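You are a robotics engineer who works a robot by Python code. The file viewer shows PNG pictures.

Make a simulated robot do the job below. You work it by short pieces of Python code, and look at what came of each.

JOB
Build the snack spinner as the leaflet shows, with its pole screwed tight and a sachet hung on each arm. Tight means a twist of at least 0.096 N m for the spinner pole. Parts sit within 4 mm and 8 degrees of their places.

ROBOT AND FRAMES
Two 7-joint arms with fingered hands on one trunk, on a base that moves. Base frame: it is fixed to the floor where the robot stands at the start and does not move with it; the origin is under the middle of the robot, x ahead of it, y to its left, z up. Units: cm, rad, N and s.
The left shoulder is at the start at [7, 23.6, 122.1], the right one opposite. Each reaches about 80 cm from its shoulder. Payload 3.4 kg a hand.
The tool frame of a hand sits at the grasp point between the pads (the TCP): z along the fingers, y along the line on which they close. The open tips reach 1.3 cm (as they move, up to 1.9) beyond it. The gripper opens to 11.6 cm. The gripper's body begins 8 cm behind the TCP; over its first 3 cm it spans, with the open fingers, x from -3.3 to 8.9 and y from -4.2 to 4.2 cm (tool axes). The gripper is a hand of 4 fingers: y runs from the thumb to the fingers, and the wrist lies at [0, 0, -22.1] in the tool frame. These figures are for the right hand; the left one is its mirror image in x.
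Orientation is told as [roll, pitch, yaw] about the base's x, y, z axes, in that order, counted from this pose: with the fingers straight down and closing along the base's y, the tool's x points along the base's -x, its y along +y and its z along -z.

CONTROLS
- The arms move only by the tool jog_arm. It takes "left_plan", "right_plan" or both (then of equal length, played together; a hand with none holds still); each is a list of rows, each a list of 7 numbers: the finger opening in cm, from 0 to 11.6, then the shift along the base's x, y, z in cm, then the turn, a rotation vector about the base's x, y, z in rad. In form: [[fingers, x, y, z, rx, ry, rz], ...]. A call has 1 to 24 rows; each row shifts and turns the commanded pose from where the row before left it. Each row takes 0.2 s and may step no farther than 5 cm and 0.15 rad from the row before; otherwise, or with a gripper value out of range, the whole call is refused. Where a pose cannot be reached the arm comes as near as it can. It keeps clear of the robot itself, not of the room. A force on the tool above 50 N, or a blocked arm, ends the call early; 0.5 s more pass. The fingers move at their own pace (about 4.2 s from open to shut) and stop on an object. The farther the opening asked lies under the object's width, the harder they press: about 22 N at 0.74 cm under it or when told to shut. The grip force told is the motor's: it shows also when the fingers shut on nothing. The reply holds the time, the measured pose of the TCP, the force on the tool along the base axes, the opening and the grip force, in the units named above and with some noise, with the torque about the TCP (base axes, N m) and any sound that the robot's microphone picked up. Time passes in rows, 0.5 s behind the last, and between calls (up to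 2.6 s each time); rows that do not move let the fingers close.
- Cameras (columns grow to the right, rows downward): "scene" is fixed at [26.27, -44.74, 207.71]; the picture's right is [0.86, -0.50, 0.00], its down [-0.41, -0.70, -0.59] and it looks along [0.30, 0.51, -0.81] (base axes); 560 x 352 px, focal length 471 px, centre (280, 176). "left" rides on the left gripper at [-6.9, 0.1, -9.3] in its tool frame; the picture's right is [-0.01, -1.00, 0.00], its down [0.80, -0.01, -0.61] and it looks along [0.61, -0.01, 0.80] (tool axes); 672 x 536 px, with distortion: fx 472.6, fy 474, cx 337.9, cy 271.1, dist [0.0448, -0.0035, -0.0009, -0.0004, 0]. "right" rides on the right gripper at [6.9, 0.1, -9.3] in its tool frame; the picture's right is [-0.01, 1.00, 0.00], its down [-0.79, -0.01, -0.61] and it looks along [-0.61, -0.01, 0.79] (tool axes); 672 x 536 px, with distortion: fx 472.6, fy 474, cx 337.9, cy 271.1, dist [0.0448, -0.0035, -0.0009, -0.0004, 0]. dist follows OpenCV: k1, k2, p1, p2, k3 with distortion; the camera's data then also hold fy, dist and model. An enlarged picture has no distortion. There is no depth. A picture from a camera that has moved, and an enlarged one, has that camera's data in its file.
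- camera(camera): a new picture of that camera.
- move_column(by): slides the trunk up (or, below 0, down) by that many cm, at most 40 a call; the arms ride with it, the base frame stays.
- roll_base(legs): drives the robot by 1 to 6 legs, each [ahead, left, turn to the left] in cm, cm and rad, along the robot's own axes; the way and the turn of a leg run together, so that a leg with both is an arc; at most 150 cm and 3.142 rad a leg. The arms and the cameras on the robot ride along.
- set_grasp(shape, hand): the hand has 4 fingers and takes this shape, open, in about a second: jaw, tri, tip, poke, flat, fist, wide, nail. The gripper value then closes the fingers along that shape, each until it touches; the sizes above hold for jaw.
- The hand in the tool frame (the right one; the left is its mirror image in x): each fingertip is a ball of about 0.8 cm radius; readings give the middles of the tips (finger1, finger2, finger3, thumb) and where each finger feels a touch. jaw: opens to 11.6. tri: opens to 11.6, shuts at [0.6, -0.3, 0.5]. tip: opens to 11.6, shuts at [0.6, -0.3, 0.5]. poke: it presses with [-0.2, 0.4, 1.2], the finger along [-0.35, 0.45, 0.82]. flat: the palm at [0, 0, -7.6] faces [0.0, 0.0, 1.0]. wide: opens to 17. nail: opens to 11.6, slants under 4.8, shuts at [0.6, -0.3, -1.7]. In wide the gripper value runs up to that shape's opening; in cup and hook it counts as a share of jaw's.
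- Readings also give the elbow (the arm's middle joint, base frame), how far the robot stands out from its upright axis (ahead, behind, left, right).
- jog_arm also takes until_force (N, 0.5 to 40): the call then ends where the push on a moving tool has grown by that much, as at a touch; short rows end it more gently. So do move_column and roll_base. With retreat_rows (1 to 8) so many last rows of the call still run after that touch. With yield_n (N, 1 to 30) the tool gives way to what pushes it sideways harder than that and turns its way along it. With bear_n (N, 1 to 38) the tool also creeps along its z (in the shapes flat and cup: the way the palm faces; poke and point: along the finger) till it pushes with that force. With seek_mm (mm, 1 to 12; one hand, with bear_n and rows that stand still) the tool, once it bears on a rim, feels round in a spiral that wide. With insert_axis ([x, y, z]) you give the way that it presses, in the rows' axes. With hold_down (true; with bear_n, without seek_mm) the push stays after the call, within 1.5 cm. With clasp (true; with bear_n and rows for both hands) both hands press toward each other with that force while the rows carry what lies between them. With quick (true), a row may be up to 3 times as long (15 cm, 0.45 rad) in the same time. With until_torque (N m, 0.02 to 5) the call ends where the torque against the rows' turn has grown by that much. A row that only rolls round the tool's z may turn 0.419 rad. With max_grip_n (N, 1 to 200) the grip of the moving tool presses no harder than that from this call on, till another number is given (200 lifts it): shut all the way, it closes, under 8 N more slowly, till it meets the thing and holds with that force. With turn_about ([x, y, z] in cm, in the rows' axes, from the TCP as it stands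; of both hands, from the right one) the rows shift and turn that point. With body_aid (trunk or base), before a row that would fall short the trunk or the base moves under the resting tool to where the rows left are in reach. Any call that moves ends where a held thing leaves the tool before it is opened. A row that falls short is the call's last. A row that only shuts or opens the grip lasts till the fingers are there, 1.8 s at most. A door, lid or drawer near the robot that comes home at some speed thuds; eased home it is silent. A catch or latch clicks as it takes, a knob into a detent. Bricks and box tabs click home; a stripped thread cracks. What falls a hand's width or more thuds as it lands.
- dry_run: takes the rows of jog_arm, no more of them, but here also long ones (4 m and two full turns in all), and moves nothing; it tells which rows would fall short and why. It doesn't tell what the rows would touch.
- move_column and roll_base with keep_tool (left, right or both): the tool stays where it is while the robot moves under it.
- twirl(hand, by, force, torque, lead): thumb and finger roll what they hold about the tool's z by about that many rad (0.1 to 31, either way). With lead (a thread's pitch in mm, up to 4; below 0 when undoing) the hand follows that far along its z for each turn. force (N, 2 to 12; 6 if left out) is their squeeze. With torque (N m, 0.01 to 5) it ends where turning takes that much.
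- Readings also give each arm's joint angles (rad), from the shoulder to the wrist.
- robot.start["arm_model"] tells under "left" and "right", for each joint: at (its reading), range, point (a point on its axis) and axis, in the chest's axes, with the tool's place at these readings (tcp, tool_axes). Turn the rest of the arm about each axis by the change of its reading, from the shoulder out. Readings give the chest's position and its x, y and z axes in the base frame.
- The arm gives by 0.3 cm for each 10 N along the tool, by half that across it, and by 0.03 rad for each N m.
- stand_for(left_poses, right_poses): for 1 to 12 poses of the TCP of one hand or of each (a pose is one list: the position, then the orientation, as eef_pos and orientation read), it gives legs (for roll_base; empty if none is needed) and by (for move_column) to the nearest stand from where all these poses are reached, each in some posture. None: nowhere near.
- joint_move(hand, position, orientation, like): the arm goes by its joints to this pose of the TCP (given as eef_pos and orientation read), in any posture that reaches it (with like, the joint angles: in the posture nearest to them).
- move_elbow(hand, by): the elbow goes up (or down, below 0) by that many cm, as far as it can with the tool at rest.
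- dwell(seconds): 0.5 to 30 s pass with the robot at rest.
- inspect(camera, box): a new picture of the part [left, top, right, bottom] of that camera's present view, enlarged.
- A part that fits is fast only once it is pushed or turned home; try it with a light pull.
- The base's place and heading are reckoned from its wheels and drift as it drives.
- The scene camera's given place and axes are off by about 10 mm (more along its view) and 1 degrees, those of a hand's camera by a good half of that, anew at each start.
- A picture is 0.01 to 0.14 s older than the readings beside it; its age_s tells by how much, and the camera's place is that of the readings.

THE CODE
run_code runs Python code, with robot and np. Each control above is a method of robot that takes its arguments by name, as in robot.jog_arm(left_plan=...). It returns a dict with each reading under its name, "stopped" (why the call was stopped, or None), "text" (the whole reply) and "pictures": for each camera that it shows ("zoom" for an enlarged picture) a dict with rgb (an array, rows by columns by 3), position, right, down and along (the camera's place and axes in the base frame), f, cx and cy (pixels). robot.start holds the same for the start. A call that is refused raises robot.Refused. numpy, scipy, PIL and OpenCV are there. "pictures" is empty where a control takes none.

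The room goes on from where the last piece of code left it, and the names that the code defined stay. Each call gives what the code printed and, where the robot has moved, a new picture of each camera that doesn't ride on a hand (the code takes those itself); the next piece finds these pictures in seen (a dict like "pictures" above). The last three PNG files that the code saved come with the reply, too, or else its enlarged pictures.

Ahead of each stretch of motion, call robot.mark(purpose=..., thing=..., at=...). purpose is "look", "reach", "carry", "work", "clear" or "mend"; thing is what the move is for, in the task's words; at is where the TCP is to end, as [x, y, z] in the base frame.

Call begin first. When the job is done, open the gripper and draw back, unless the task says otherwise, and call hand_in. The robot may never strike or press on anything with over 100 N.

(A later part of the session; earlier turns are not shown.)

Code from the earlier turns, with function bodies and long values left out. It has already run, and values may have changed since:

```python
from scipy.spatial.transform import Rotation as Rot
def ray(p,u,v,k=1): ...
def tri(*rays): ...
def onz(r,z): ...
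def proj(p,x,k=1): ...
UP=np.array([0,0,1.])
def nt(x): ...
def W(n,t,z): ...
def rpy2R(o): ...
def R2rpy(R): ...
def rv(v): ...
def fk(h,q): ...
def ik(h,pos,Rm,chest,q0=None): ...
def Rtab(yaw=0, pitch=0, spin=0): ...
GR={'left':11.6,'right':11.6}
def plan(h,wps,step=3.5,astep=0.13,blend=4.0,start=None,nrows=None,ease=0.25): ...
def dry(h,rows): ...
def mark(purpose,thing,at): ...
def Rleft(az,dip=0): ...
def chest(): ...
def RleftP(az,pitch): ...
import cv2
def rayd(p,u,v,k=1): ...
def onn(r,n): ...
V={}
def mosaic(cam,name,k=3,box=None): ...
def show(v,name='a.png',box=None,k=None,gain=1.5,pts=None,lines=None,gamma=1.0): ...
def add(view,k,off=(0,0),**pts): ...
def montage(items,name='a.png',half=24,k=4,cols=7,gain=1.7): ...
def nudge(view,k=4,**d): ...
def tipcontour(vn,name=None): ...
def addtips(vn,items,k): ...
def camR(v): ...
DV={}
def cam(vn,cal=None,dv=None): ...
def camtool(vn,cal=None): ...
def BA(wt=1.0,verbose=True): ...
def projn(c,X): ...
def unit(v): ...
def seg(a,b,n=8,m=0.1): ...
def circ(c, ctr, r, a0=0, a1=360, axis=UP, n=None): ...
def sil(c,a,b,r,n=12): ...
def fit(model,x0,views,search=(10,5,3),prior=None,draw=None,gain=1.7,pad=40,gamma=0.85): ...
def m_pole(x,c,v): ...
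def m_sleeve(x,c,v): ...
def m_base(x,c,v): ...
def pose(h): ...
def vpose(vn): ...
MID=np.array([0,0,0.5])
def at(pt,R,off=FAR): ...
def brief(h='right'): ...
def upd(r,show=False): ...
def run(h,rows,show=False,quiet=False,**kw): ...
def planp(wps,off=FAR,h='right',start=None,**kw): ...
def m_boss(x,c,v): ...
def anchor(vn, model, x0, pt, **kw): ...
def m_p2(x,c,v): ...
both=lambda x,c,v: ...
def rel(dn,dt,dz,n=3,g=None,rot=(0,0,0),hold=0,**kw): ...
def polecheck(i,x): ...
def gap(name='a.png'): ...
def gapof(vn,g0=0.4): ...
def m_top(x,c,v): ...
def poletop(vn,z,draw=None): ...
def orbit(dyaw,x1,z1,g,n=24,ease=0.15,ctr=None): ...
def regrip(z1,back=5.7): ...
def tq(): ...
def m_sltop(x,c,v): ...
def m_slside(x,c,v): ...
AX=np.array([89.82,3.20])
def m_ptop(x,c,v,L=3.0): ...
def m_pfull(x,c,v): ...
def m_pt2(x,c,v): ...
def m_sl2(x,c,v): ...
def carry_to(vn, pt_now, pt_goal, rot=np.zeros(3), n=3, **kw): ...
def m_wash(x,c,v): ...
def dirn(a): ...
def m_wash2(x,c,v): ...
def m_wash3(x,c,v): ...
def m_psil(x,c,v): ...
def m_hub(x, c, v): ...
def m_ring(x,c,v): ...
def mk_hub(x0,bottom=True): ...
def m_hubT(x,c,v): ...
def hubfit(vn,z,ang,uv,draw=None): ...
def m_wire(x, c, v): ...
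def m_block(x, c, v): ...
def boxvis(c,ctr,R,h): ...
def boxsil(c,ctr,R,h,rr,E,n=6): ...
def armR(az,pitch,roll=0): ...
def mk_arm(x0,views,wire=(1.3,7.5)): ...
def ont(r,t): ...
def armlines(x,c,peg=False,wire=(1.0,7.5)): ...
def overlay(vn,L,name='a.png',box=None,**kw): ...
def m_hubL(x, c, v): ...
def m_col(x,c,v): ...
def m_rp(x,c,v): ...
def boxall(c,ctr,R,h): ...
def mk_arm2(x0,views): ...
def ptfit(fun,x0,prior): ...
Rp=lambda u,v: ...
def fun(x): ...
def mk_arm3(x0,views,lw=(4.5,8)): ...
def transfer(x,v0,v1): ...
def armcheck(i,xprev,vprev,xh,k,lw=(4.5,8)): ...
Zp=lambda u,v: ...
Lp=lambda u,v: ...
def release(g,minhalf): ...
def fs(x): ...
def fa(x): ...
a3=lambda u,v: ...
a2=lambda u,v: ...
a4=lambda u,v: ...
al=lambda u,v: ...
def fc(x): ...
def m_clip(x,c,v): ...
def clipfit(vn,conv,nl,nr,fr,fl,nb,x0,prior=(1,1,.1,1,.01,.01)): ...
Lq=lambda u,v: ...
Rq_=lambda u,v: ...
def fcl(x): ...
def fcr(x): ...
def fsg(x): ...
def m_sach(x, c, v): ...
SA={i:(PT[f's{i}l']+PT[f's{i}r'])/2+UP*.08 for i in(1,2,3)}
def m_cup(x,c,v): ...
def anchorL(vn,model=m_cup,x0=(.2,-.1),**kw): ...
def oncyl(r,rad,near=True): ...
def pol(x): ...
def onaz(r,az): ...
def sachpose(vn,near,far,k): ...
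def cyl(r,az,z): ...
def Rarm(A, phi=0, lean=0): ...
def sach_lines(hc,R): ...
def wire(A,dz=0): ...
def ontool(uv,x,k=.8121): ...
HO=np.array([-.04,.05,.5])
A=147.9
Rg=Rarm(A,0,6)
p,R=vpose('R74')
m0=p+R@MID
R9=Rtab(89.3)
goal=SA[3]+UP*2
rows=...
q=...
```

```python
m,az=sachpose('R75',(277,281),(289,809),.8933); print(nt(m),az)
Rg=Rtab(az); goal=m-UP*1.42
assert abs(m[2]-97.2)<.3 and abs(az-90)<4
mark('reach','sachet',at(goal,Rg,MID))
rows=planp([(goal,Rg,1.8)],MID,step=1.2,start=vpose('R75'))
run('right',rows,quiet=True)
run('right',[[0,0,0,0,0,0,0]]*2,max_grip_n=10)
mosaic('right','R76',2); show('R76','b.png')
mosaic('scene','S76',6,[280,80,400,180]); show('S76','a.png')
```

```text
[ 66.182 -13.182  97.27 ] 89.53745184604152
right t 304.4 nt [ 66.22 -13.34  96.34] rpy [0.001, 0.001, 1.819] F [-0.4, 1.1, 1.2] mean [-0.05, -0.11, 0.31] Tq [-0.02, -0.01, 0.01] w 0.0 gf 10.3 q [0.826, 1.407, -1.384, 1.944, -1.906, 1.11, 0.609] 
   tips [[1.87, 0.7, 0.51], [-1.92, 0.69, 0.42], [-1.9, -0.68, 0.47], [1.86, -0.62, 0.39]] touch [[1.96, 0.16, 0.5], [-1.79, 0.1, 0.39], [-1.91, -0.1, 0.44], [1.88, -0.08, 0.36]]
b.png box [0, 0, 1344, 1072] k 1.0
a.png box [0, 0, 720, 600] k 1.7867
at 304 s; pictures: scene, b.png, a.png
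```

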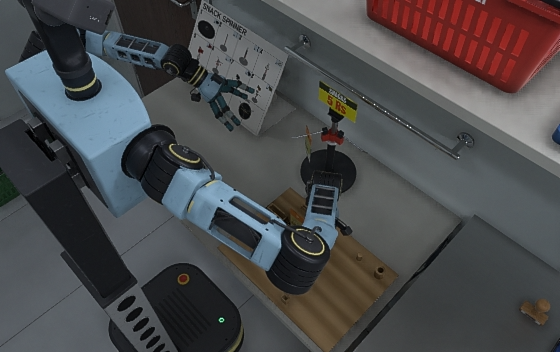

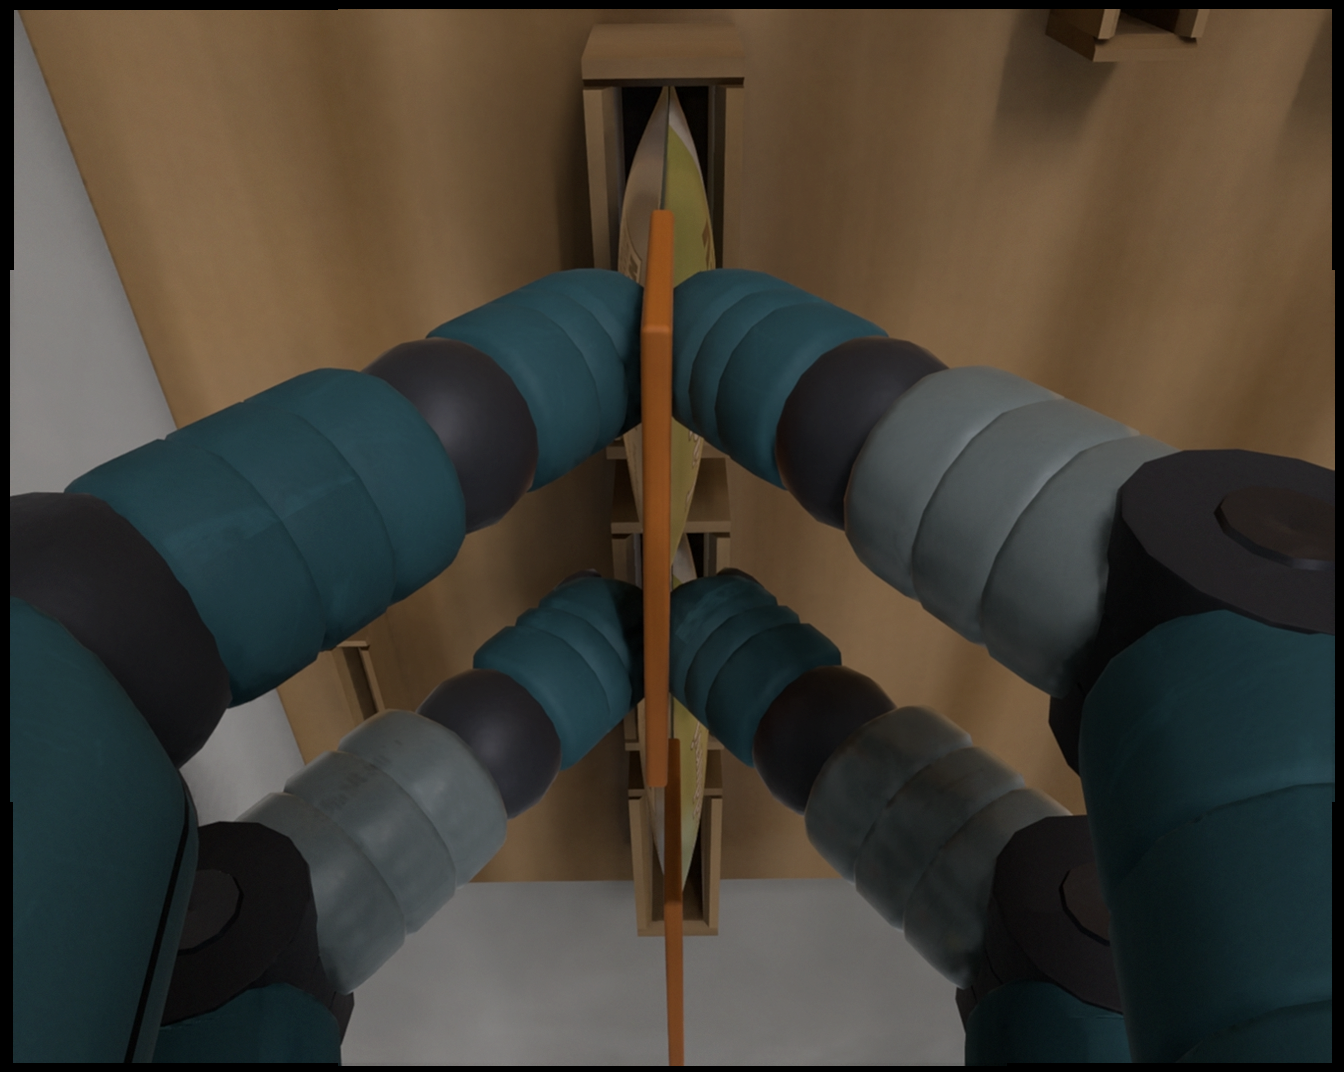

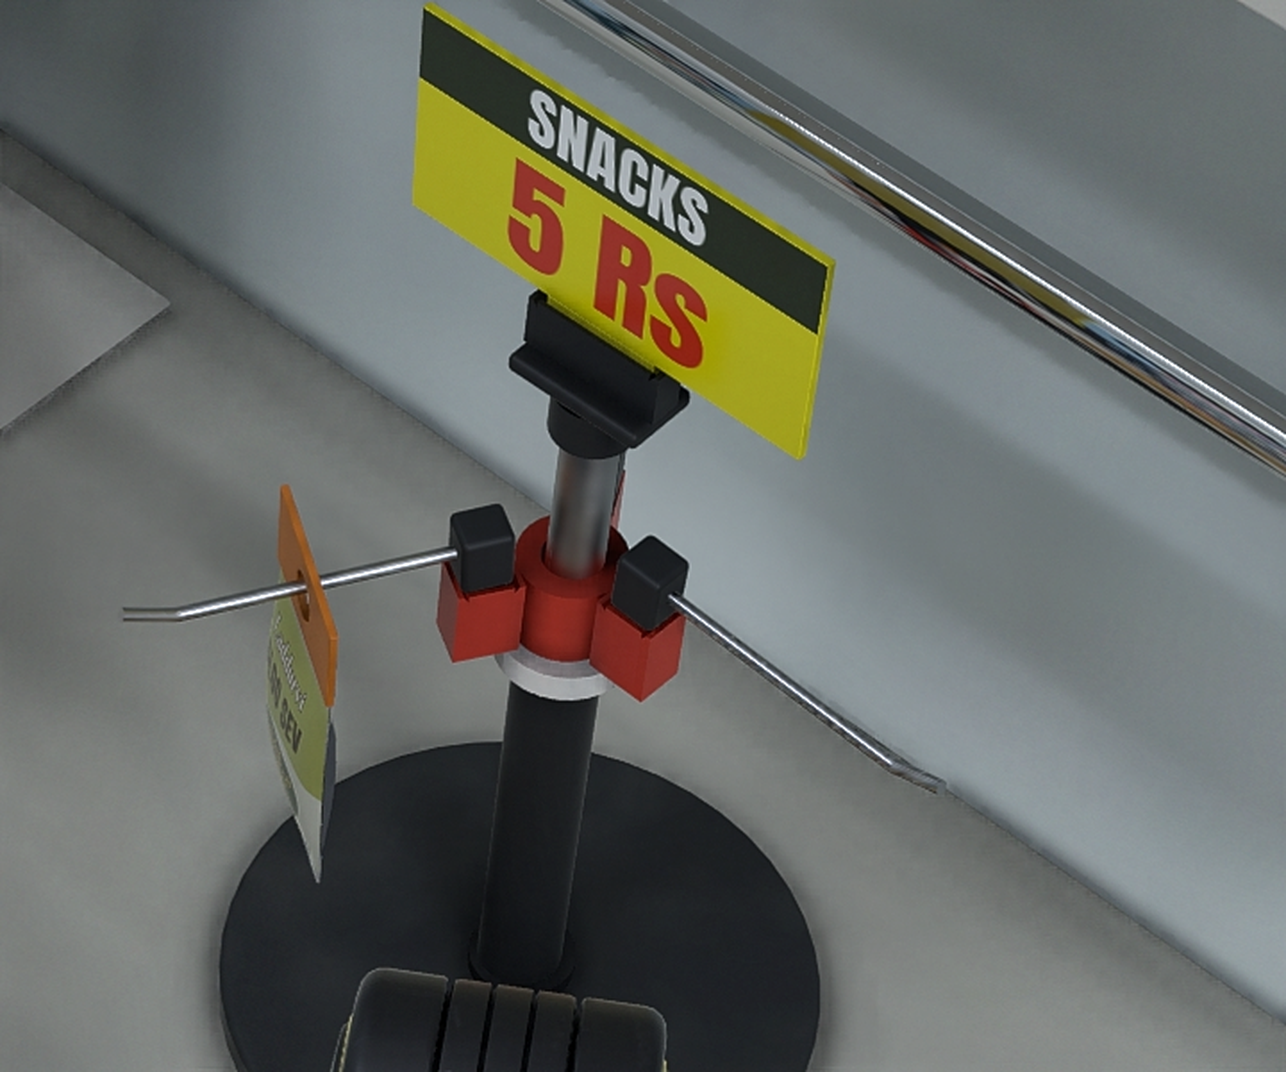

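```python
m,az=sachpose('R76',(656,329),(658,785),1); p,R=vpose('R76'); h=R.T@(m-UP*1.36-p); print(nt(m),az,h)
HO=h+[0,0,.08]
anchorL('L75'); 
tip,e=tri(ray(cam('L70'),578,514),ray(cam('S76'),941,787,1.7867)); print('tip',pol(tip),e)
tip1,e=tri(ray(cam('L75'),516,480),ray(cam('S76'),123,613,1.7867)); print('tip1',pol(tip1),e)
A=268.3; Rg=Rarm(A,-14,6); print('cam',nt(cyl(13.9,A,106.6)+Rg@[8.9,0,-8.5]),nt(cyl(13.9,A,106.6)+Rg@[10,0,-11.5]))
h0=p+R@HO
wps=[(h0+UP*5.5,R),(cyl(18.5,A-3,106.4),Rg),(cyl(13.9,A,106.62),Rg)]
rows=planp(wps,HO,step=2.4,blend=2.2,start=(p,R)); print(len(rows)); dry('right',rows)
q=p.copy();Q=R.copy()
for r_ in rows: q=q+r_[1:4]; Q=rv(r_[4:])@Q; print(nt(q).round(1),pol(q).round(1),'cam',nt(q+Q@[8.9,0,-8]).round(1),'bot',nt(q+Q@[2.8,0,9.7]).round(1),nt(q+Q@[-2.8,0,9.7]).round(1))
def longrows(wps,off,p,R):
    out=[]
    for pt,R2 in wps:
        p2=at(pt,R2,off); out.append([0.0,*map(float,p2-p),*map(float,Rot.from_matrix(R2@R.T).as_rotvec())]); p,R=p2,R2
    return out
more=[(cyl(11,a,106.3),Rarm(a,np.interp(a,[190,250],[0,-14]),6)) for a in np.linspace(A,150,9)]+[(cyl(7.4,150,106),Rarm(150,0,6))]
dry('right',longrows(wps+more,HO,p,R))
```

```text
[ 66.242 -13.307  97.321] 88.47628666139978 [0.033 0.012 0.407]
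fit [ 0.145 -0.129] med 0.36 sd [0.014 0.019]
tip [ 12.63  269.052 106.622] [0.057, 0.057]
tip1 [ 12.469 148.26  106.54 ] [0.07, 0.07]
cam [ 95.952 -11.976 116.944] [ 96.283 -12.318 120.103]
22
every row is in reach
right fingertips at the last pose, as now bent (base frame): [[91.0, 12.4, 107.0], [87.4, 11.6, 106.2], [87.0, 13.0, 106.3], [90.7, 13.7, 107.1]]
[ 66.3 -13.3  96.6] [ 28.8 215.   96.6] cam [ 66.1 -22.2 104.6] bot [ 66.2 -16.1  86.9] [ 66.3 -10.5  86.9]
[ 66.3 -13.3  97.2] [ 28.8 215.   97.2] cam [ 66.1 -22.2 105.2] bot [ 66.2 -16.1  87.5] [ 66.3 -10.5  87.5]
[ 66.3 -13.3  98.3] [ 28.8 215.   98.3] cam [ 66.1 -22.2 106.3] bot [ 66.2 -16.1  88.6] [ 66.3 -10.5  88.6]
[ 66.3 -13.3  99.8] [ 28.8 215.   99.8] cam [ 66.2 -22.2 107.8] bot [ 66.2 -16.1  90.1] [ 66.3 -10.5  90.1]
[ 66.6 -13.3 101.2] [ 28.5 215.4 101.2] cam [ 66.5 -22.2 109.2] bot [ 66.6 -16.1  91.5] [ 66.7 -10.5  91.5]
[ 67.9 -13.4 102.2] [ 27.5 217.2 102.2] cam [ 68.7 -22.2 110.3] bot [ 68.4 -16.3  92.5] [ 67.8 -10.7  92.5]
[ 69.7 -13.6 102.7] [ 26.2 219.8 102.7] cam [ 71.4 -22.1 110.9] bot [ 70.8 -16.4  93. ] [ 69.5 -11.   92.9]
[ 71.5 -13.7 103.1] [ 24.9 222.7 103.1] cam [ 74.  -21.9 111.4] bot [ 73.1 -16.5  93.5] [ 71.2 -11.3  93.3]
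[ 73.3 -13.9 103.5] [ 23.8 226.  103.5] cam [ 76.7 -21.7 111.9] bot [ 75.5 -16.5  94. ] [ 72.9 -11.5  93.7]
[ 75.1 -14.  103.9] [ 22.7 229.5 103.9] cam [ 79.2 -21.3 112.5] bot [ 77.8 -16.5  94.5] [ 74.6 -11.9  94. ]
[ 76.9 -14.2 104.3] [ 21.7 233.4 104.3] cam [ 81.7 -20.8 113.1] bot [ 80.1 -16.3  95. ] [ 76.4 -12.2  94.4]
[ 78.7 -14.4 104.7] [ 20.8 237.6 104.7] cam [ 84.1 -20.2 113.7] bot [ 82.3 -16.2  95.5] [ 78.1 -12.5  94.8]
[ 80.5 -14.5 105.1] [ 20.1 242.2 105.1] cam [ 86.3 -19.6 114.2] bot [ 84.5 -15.9  96. ] [ 79.9 -12.8  95.2]
[ 82.3 -14.7 105.5] [ 19.4 247.2 105.5] cam [ 88.5 -18.9 114.8] bot [ 86.7 -15.6  96.5] [ 81.8 -13.2  95.6]
[ 84.1 -14.9 105.9] [ 19.  252.4 105.9] cam [ 90.6 -18.2 115.4] bot [ 88.8 -15.3  97. ] [ 83.6 -13.5  96. ]
[ 85.9 -15.1 106.3] [ 18.7 257.8 106.3] cam [ 92.5 -17.5 116. ] bot [ 90.8 -15.   97.5] [ 85.4 -13.8  96.3]
[ 87.5 -14.8 106.7] [ 18.2 262.8 106.7] cam [ 94.2 -16.3 116.5] bot [ 92.6 -14.2  98. ] [ 87.2 -13.7  96.7]
[ 88.4 -13.9 106.9] [ 17.1 265.3 106.9] cam [ 95.1 -15.1 116.8] bot [ 93.5 -13.1  98.2] [ 88.1 -12.8  96.9]
[ 88.8 -12.6 107. ] [ 15.8 266.3 107. ] cam [ 95.5 -13.8 116.9] bot [ 93.9 -11.8  98.3] [ 88.5 -11.5  97. ]
[ 89.1 -11.6 107. ] [ 14.8 267.  107. ] cam [ 95.7 -12.8 116.9] bot [ 94.1 -10.8  98.4] [ 88.7 -10.5  97. ]
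[ 89.2 -10.9 107.1] [ 14.1 267.5 107.1] cam [ 95.9 -12.2 116.9] bot [ 94.3 -10.2  98.4] [88.9 -9.9 97. ]
[ 89.3 -10.7 107.1] [ 13.9 267.7 107.1] cam [ 95.9 -12.  116.9] bot [ 94.3 -10.   98.4] [88.9 -9.7 97. ]
every row is in reach
right fingertips at the last pose, as now bent (base frame): [[77.6, 26.5, 105.9], [78.6, 30.2, 106.0], [79.9, 29.9, 106.2], [78.8, 26.2, 106.1]]
at 304 s; pictures: scene
```

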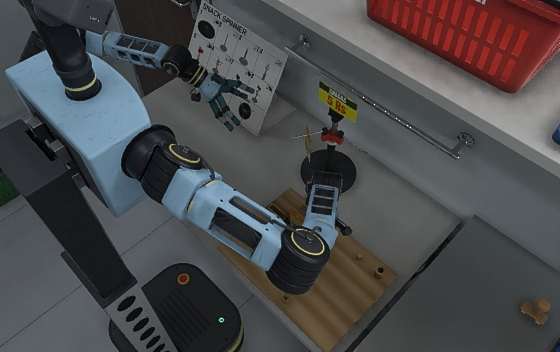

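```python
A=268.7; Rg=Rarm(A,-13,6); goal=cyl(14.1,A,106.62)
wps=[(h0+UP*5.8,R),(cyl(18.5,A-2,106.4),Rg),(goal,Rg)]
rows=planp(wps,HO,step=2.4,blend=2.2,start=(p,R))
mark('carry','sachet',at(goal,Rg,HO))
run('right',rows)
mosaic('left','L77',4,[200,130,530,460]); show('L77','a.png')
mosaic('right','R77',2); show('R77','b.png')
mosaic('scene','S77',6,[280,80,400,180]); show('S77','c.png')
```

```text
right t 309.2 nt [ 89.24 -11.04 107.12] rpy [-0.11, 0.227, -2.919] F [-0.5, -0.7, -0.9] mean None Tq [-0.03, 0.01, 0.0] w 0.0 gf 9.6 q [1.185, 0.923, -1.258, 1.272, -1.765, 1.25, -1.234] 
   tips [[1.87, 0.7, 0.51], [-1.84, 0.6, 0.38], [-1.9, -0.68, 0.47], [1.95, -0.58, 0.51]] touch [[1.92, 0.22, 0.42], [-1.87, 0.11, 0.42], [-1.89, -0.14, 0.4], [1.9, -0.16, 0.46]]
a.png box [0, 0, 1320, 1320] k 0.8121
b.png box [0, 0, 1344, 1072] k 1.0
c.png box [0, 0, 720, 600] k 1.7867
at 309 s; pictures: scene, a.png, b.png, c.png
```

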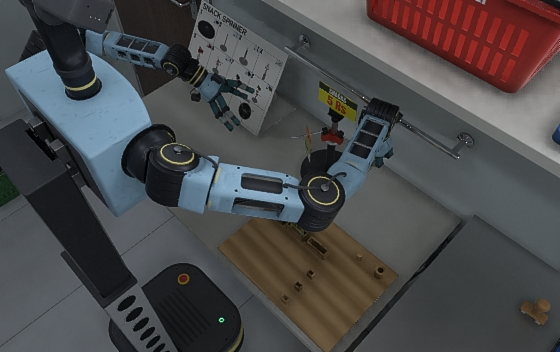

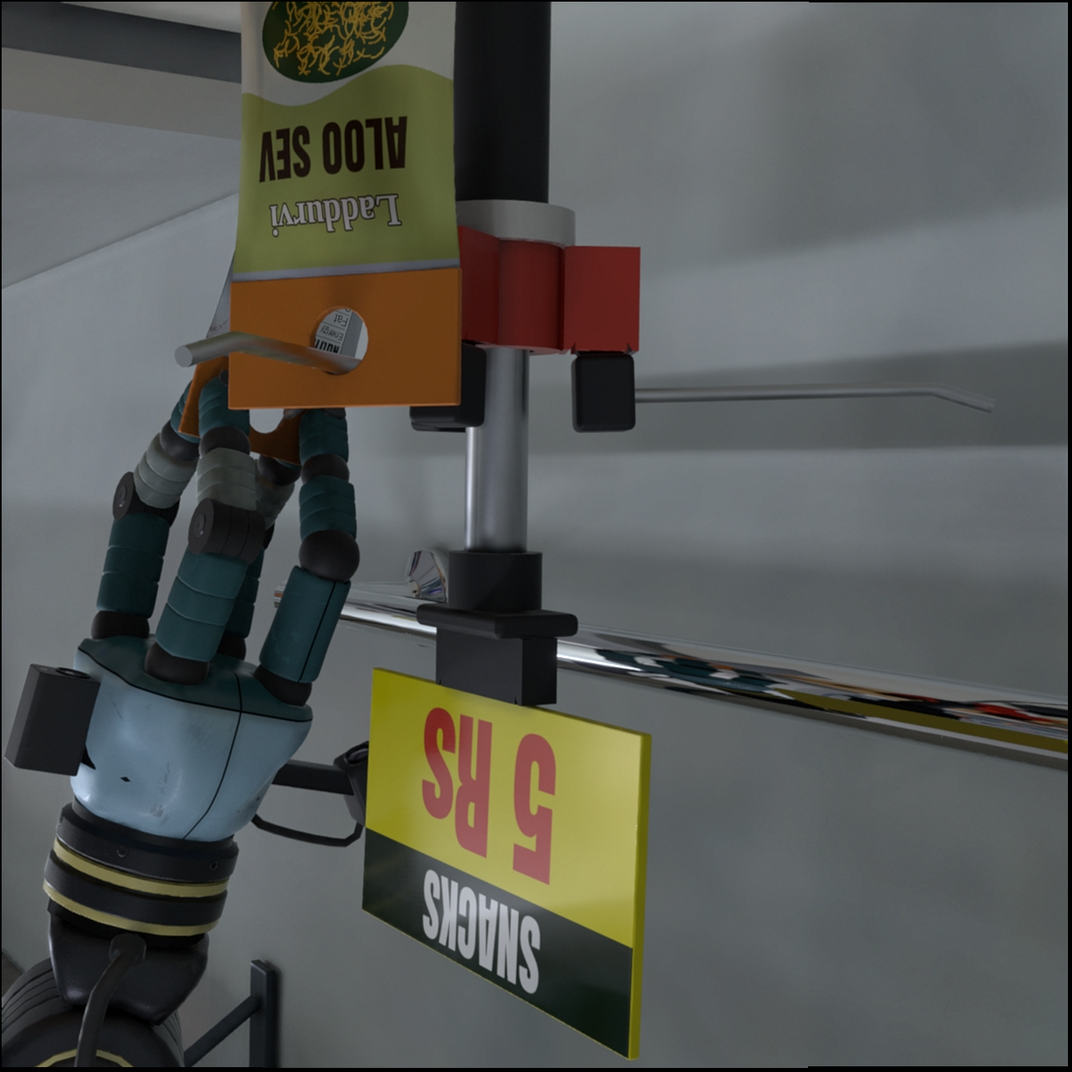

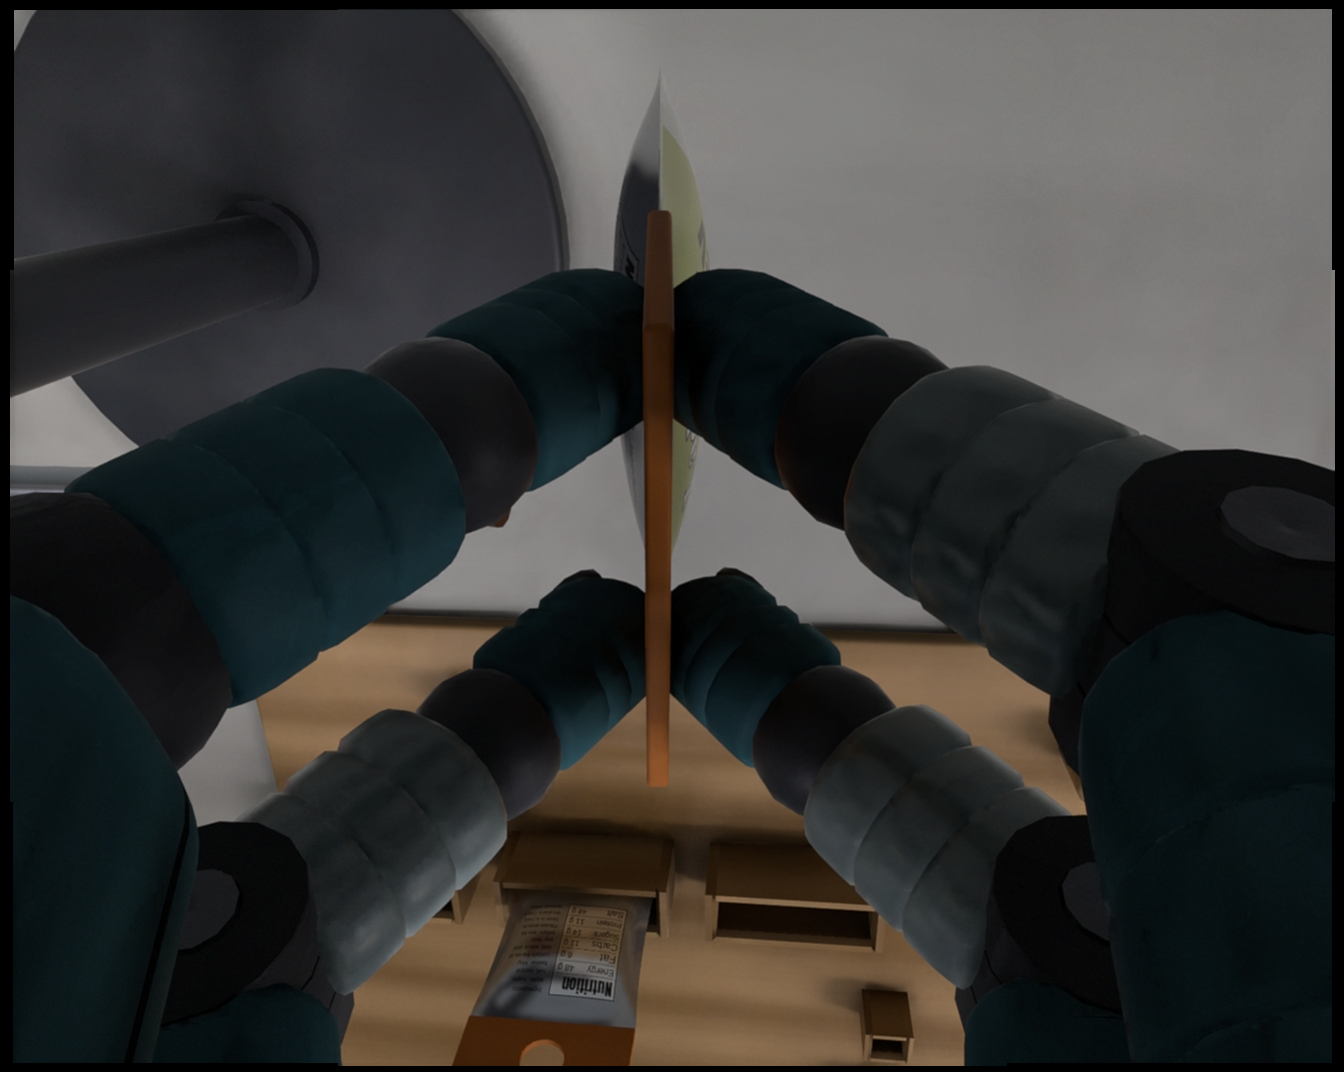

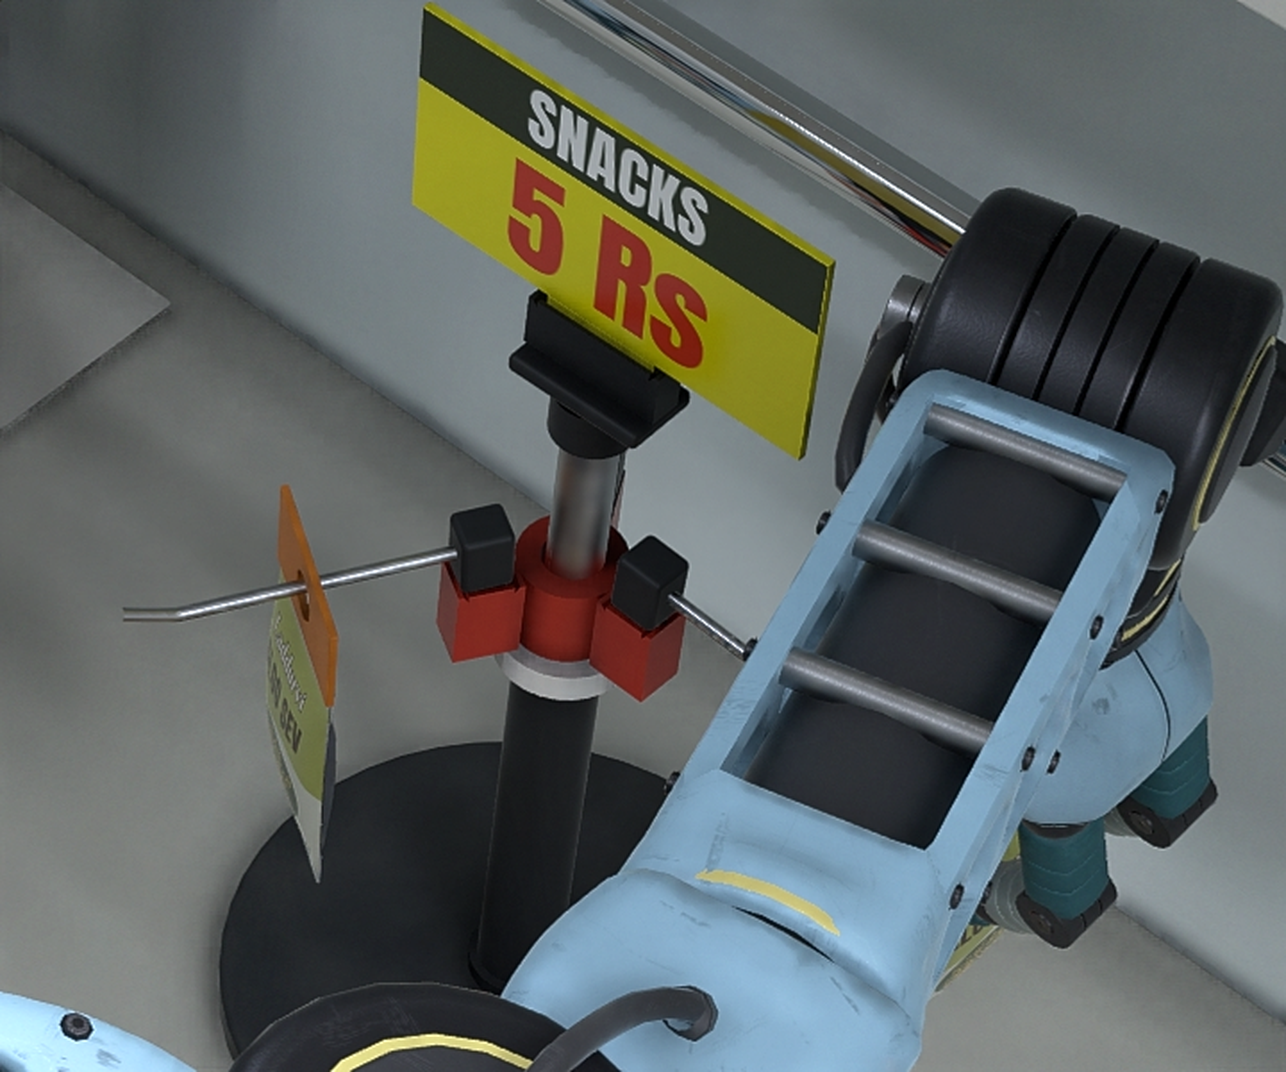

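```python
def reanchor(vn,ref='L71',pts=None):
    # static left camera: register against a reference view by the rail/wall background
    c0=cam(ref); DV.pop(vn,None); c=cam(vn)
    R0=np.c_[c0['right'],c0['down'],c0['along']]; R1=np.c_[c['right'],c['down'],c['along']]
    DV[vn]=np.r_[c0['position']-c['position'],Rot.from_matrix(R0@R1.T).as_rotvec()]
    X=W(*AX,112.3); a=projn(c0,X)[0]; b=projn(cam(vn),X)[0]; s=V[vn]['f']/V[ref]['f']
    t=cv2.getRectSubPix(cv2.resize(V[ref]['rgb'],None,fx=s,fy=s,interpolation=cv2.INTER_AREA),(int(120*s),int(200*s)),(float((a[0]+50)*s),float(a[1]*s)))
    im=cv2.getRectSubPix(V[vn]['rgb'],(int(120*s)+24,int(200*s)+24),(float(b[0]+50*s),float(b[1])))
    r=cv2.matchTemplate(im,t,cv2.TM_CCOEFF_NORMED); j=np.unravel_index(r.argmax(),r.shape); du,dv=j[1]-12,j[0]-12
    D=(X-c0['position'])@c0['along']; DV[vn][:3]-=(c0['right']*du+c0['down']*dv)*D/V[vn]['f']; print('reanchor',du,dv,round(float(r.max()),3))
reanchor('L77')
tip,e=tri(ray(cam('L70'),578,514),ray(cam('R77'),502,509)); print('tip',pol(tip),e)
p,R=vpose('R77'); hc=p+R@HO; print('hole by tool',pol(hc),'tip in tool',R.T@(tip-hc))
overlay('L77',sach_lines(hc-R[:,1]*.2,R)+[wire(pol(tip)[1],tip[2]-106.54)],'a.png',[190,420,470,600],gain=2.2)
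show('L77','b.png',[190,420,470,600],gain=2.2)
```

```text
reanchor 1 1 0.992
tip [ 12.478 268.728 106.582] [0.044, 0.044]
hole by tool [ 14.165 268.951 106.525] tip in tool [-0.076 -1.684  0.108]
a.png box [190, 420, 470, 600] k 4.8
b.png box [190, 420, 470, 600] k 4.8
at 309 s; pictures: a.png, b.png
```

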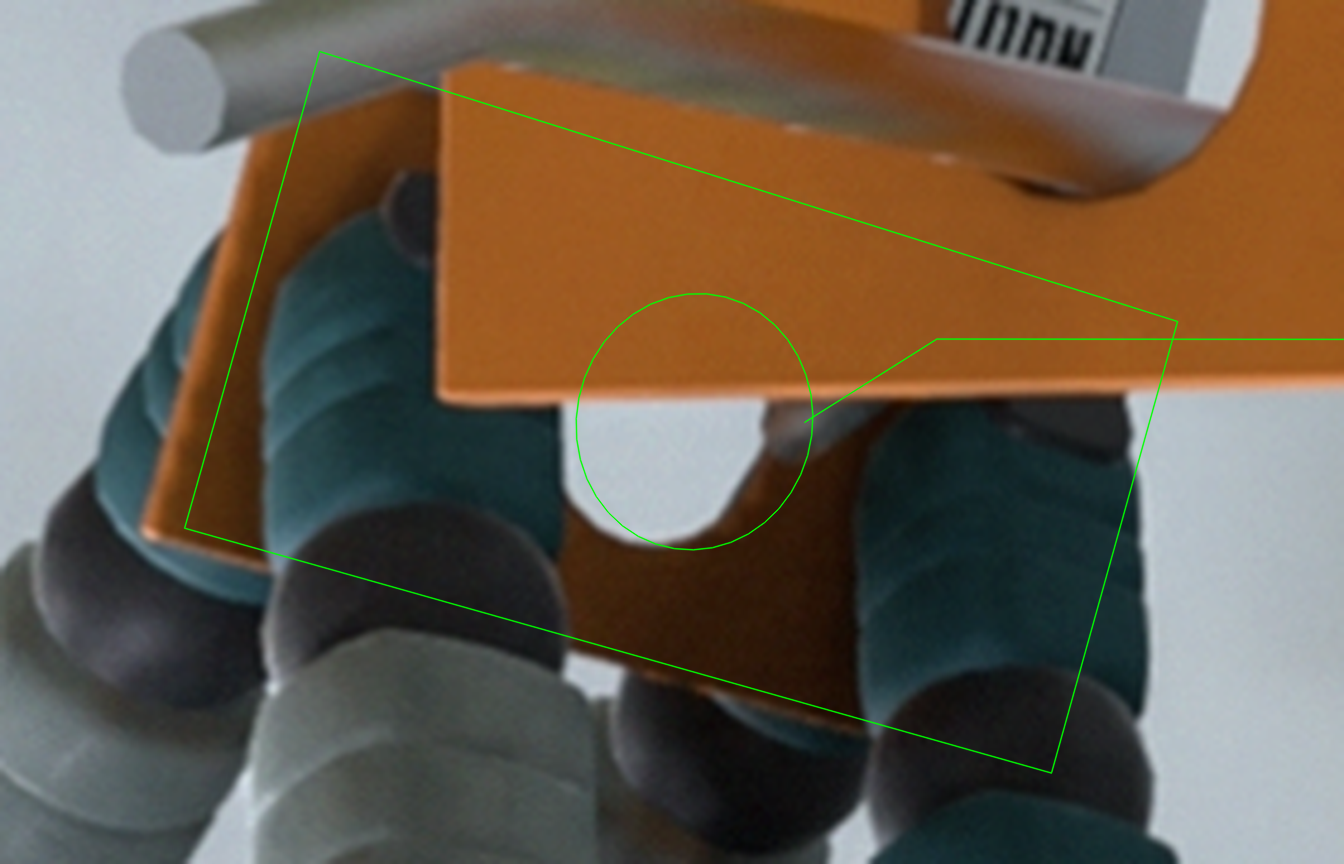

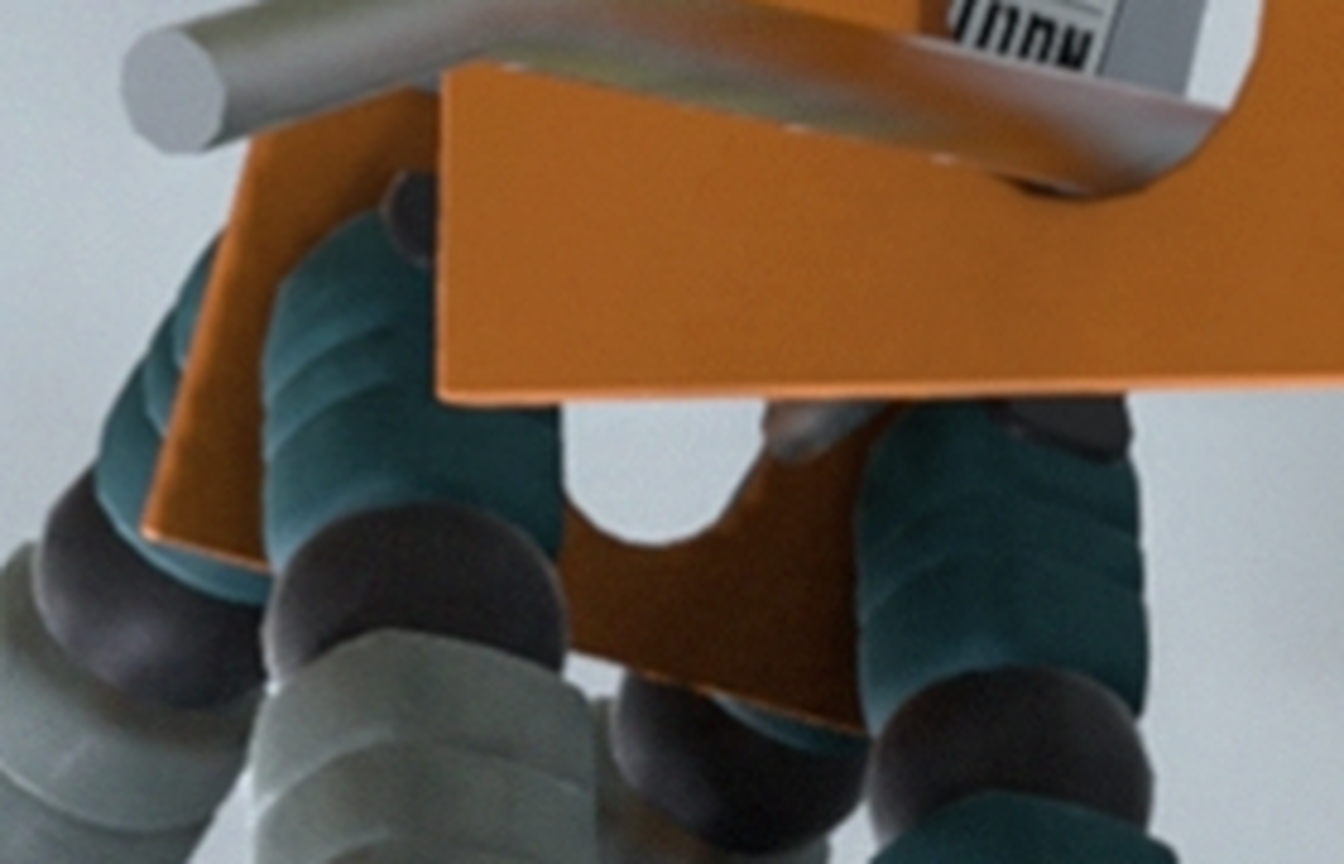

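```python
A=269.0; Rg=Rarm(A,-13,6); goal=cyl(11.0,A,106.22)
mark('carry','sachet',at(goal,Rg,HO))
rows=planp([(cyl(12.6,A,106.56),Rg),(goal,Rg)],HO,step=.6,blend=.6,start=vpose('R77'),ease=.2)
run('right',rows,until_force=4)
mosaic('left','L78',4,[200,130,530,460]); show('L78','a.png')
mosaic('right','R78',2); show('R78','b.png',gain=2)
p,R=vpose('R78'); print(pol(p+R@HO))
```

```text
right t 311.1 nt [ 89.4   -8.03 106.72] rpy [-0.11, 0.227, -2.921] F [0.2, 0.3, 0.4] mean None Tq [-0.01, -0.01, -0.03] w 0.0 gf 9.8 q [1.183, 0.887, -1.272, 1.318, -1.799, 1.251, -1.147] 
   tips [[1.87, 0.7, 0.51], [-1.84, 0.6, 0.38], [-1.9, -0.68, 0.47], [1.95, -0.58, 0.51]] touch [[1.85, 0.22, 0.5], [-1.77, 0.13, 0.4], [-1.85, -0.13, 0.41], [1.91, -0.1, 0.43]]
a.png box [0, 0, 1320, 1320] k 0.8121
b.png box [0, 0, 1344, 1072] k 1.0
[ 11.066 268.798 106.191]
at 311 s; pictures: scene, a.png, b.png
```

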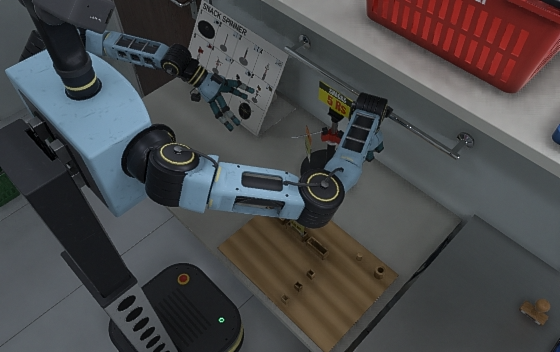

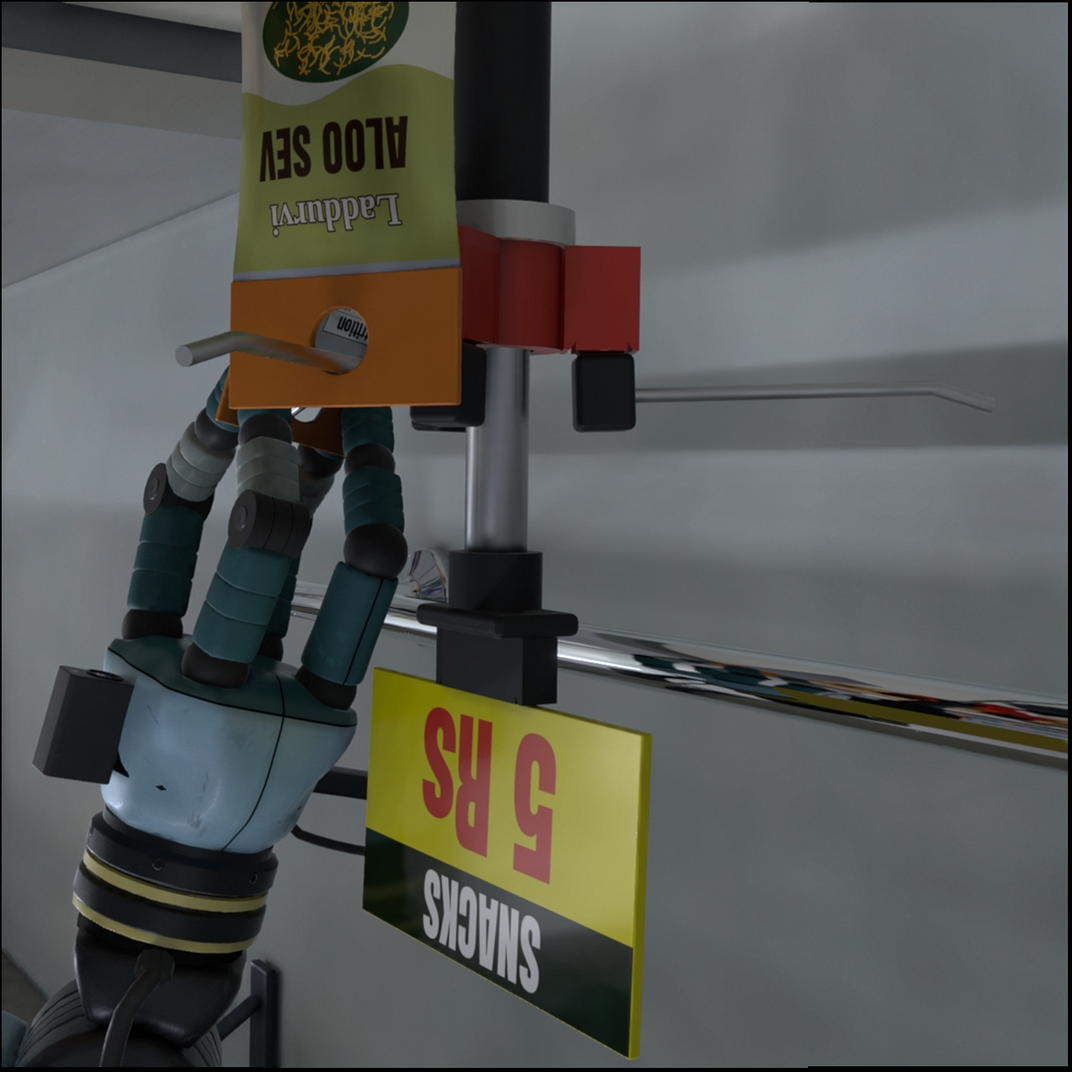

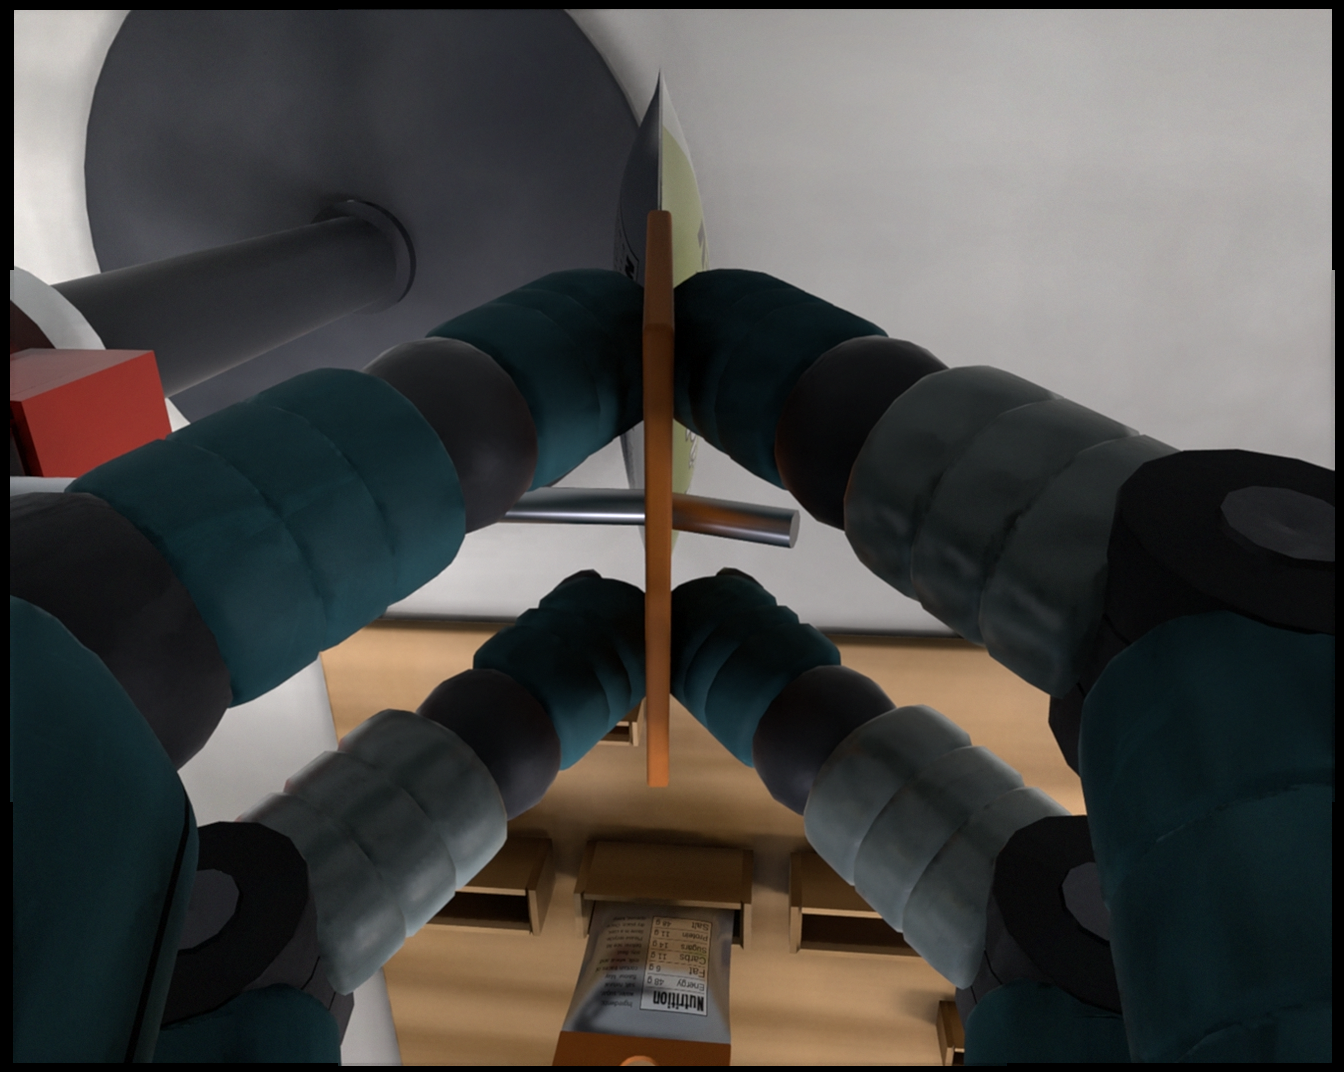

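```python
def swing(vn,A0,A1,rf,zf,phif,n=24,ease=.15,lean=6):
    p,R=vpose(vn); tt=np.linspace(0,1,2001); v=np.minimum(1,np.minimum(tt,1-tt)/ease); cs=np.cumsum(v); cs=(cs-cs[0])/(cs[-1]-cs[0])
    ss=np.interp(np.linspace(0,1,n+1),tt,cs); PR=[]
    for s in ss:
        a=A0+(A1-A0)*s; R2=Rarm(a,phif(a),lean); PR.append((at(cyl(rf(a),a,zf(a)),R2,HO),R2))
    return [[GR['right'],*map(float,PR[i+1][0]-PR[i][0]),*map(float,Rot.from_matrix(PR[i+1][1]@PR[i][1].T).as_rotvec())] for i in range(n)],PR[-1][0]
rows,pend=swing('R78',268.9,145.0,lambda a:np.interp(a,[145,240],[9.3,11.03]),lambda a:106.2,lambda a:np.interp(a,[180,255],[0,-13]))
dry('right',rows)
mark('carry','sachet',pend)
run('right',rows,until_force=4)
mosaic('left','L79',4,[200,130,530,460]); show('L79','a.png')
mosaic('right','R79',2); show('R79','b.png',gain=1.7)
p,R=vpose('R79'); print(pol(p+R@HO))
```

```text
every row is in reach
right fingertips at the last pose, as now bent (base frame): [[75.8, 28.0, 106.2], [77.2, 31.5, 106.3], [78.4, 31.1, 106.5], [77.0, 27.5, 106.4]]
right t 320.9 nt [ 82.09   8.6  106.82] rpy [-0.1, -0.002, 1.22] F [-0.4, 0.3, -0.7] mean None Tq [0.01, -0.01, 0.02] w 0.0 gf 10.1 q [1.119, 0.578, -1.232, 1.571, -2.049, 1.637, 1.51] 
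   tips [[1.87, 0.7, 0.51], [-1.84, 0.6, 0.38], [-1.9, -0.68, 0.47], [1.95, -0.58, 0.51]] touch [[1.9, 0.07, 0.51], [-1.77, 0.08, 0.44], [-1.95, -0.23, 0.41], [1.9, -0.14, 0.44]]
a.png box [0, 0, 1320, 1320] k 0.8121
b.png box [0, 0, 1344, 1072] k 1.0
[  9.365 144.007 106.344]
at 321 s; pictures: scene, a.png, b.png
```

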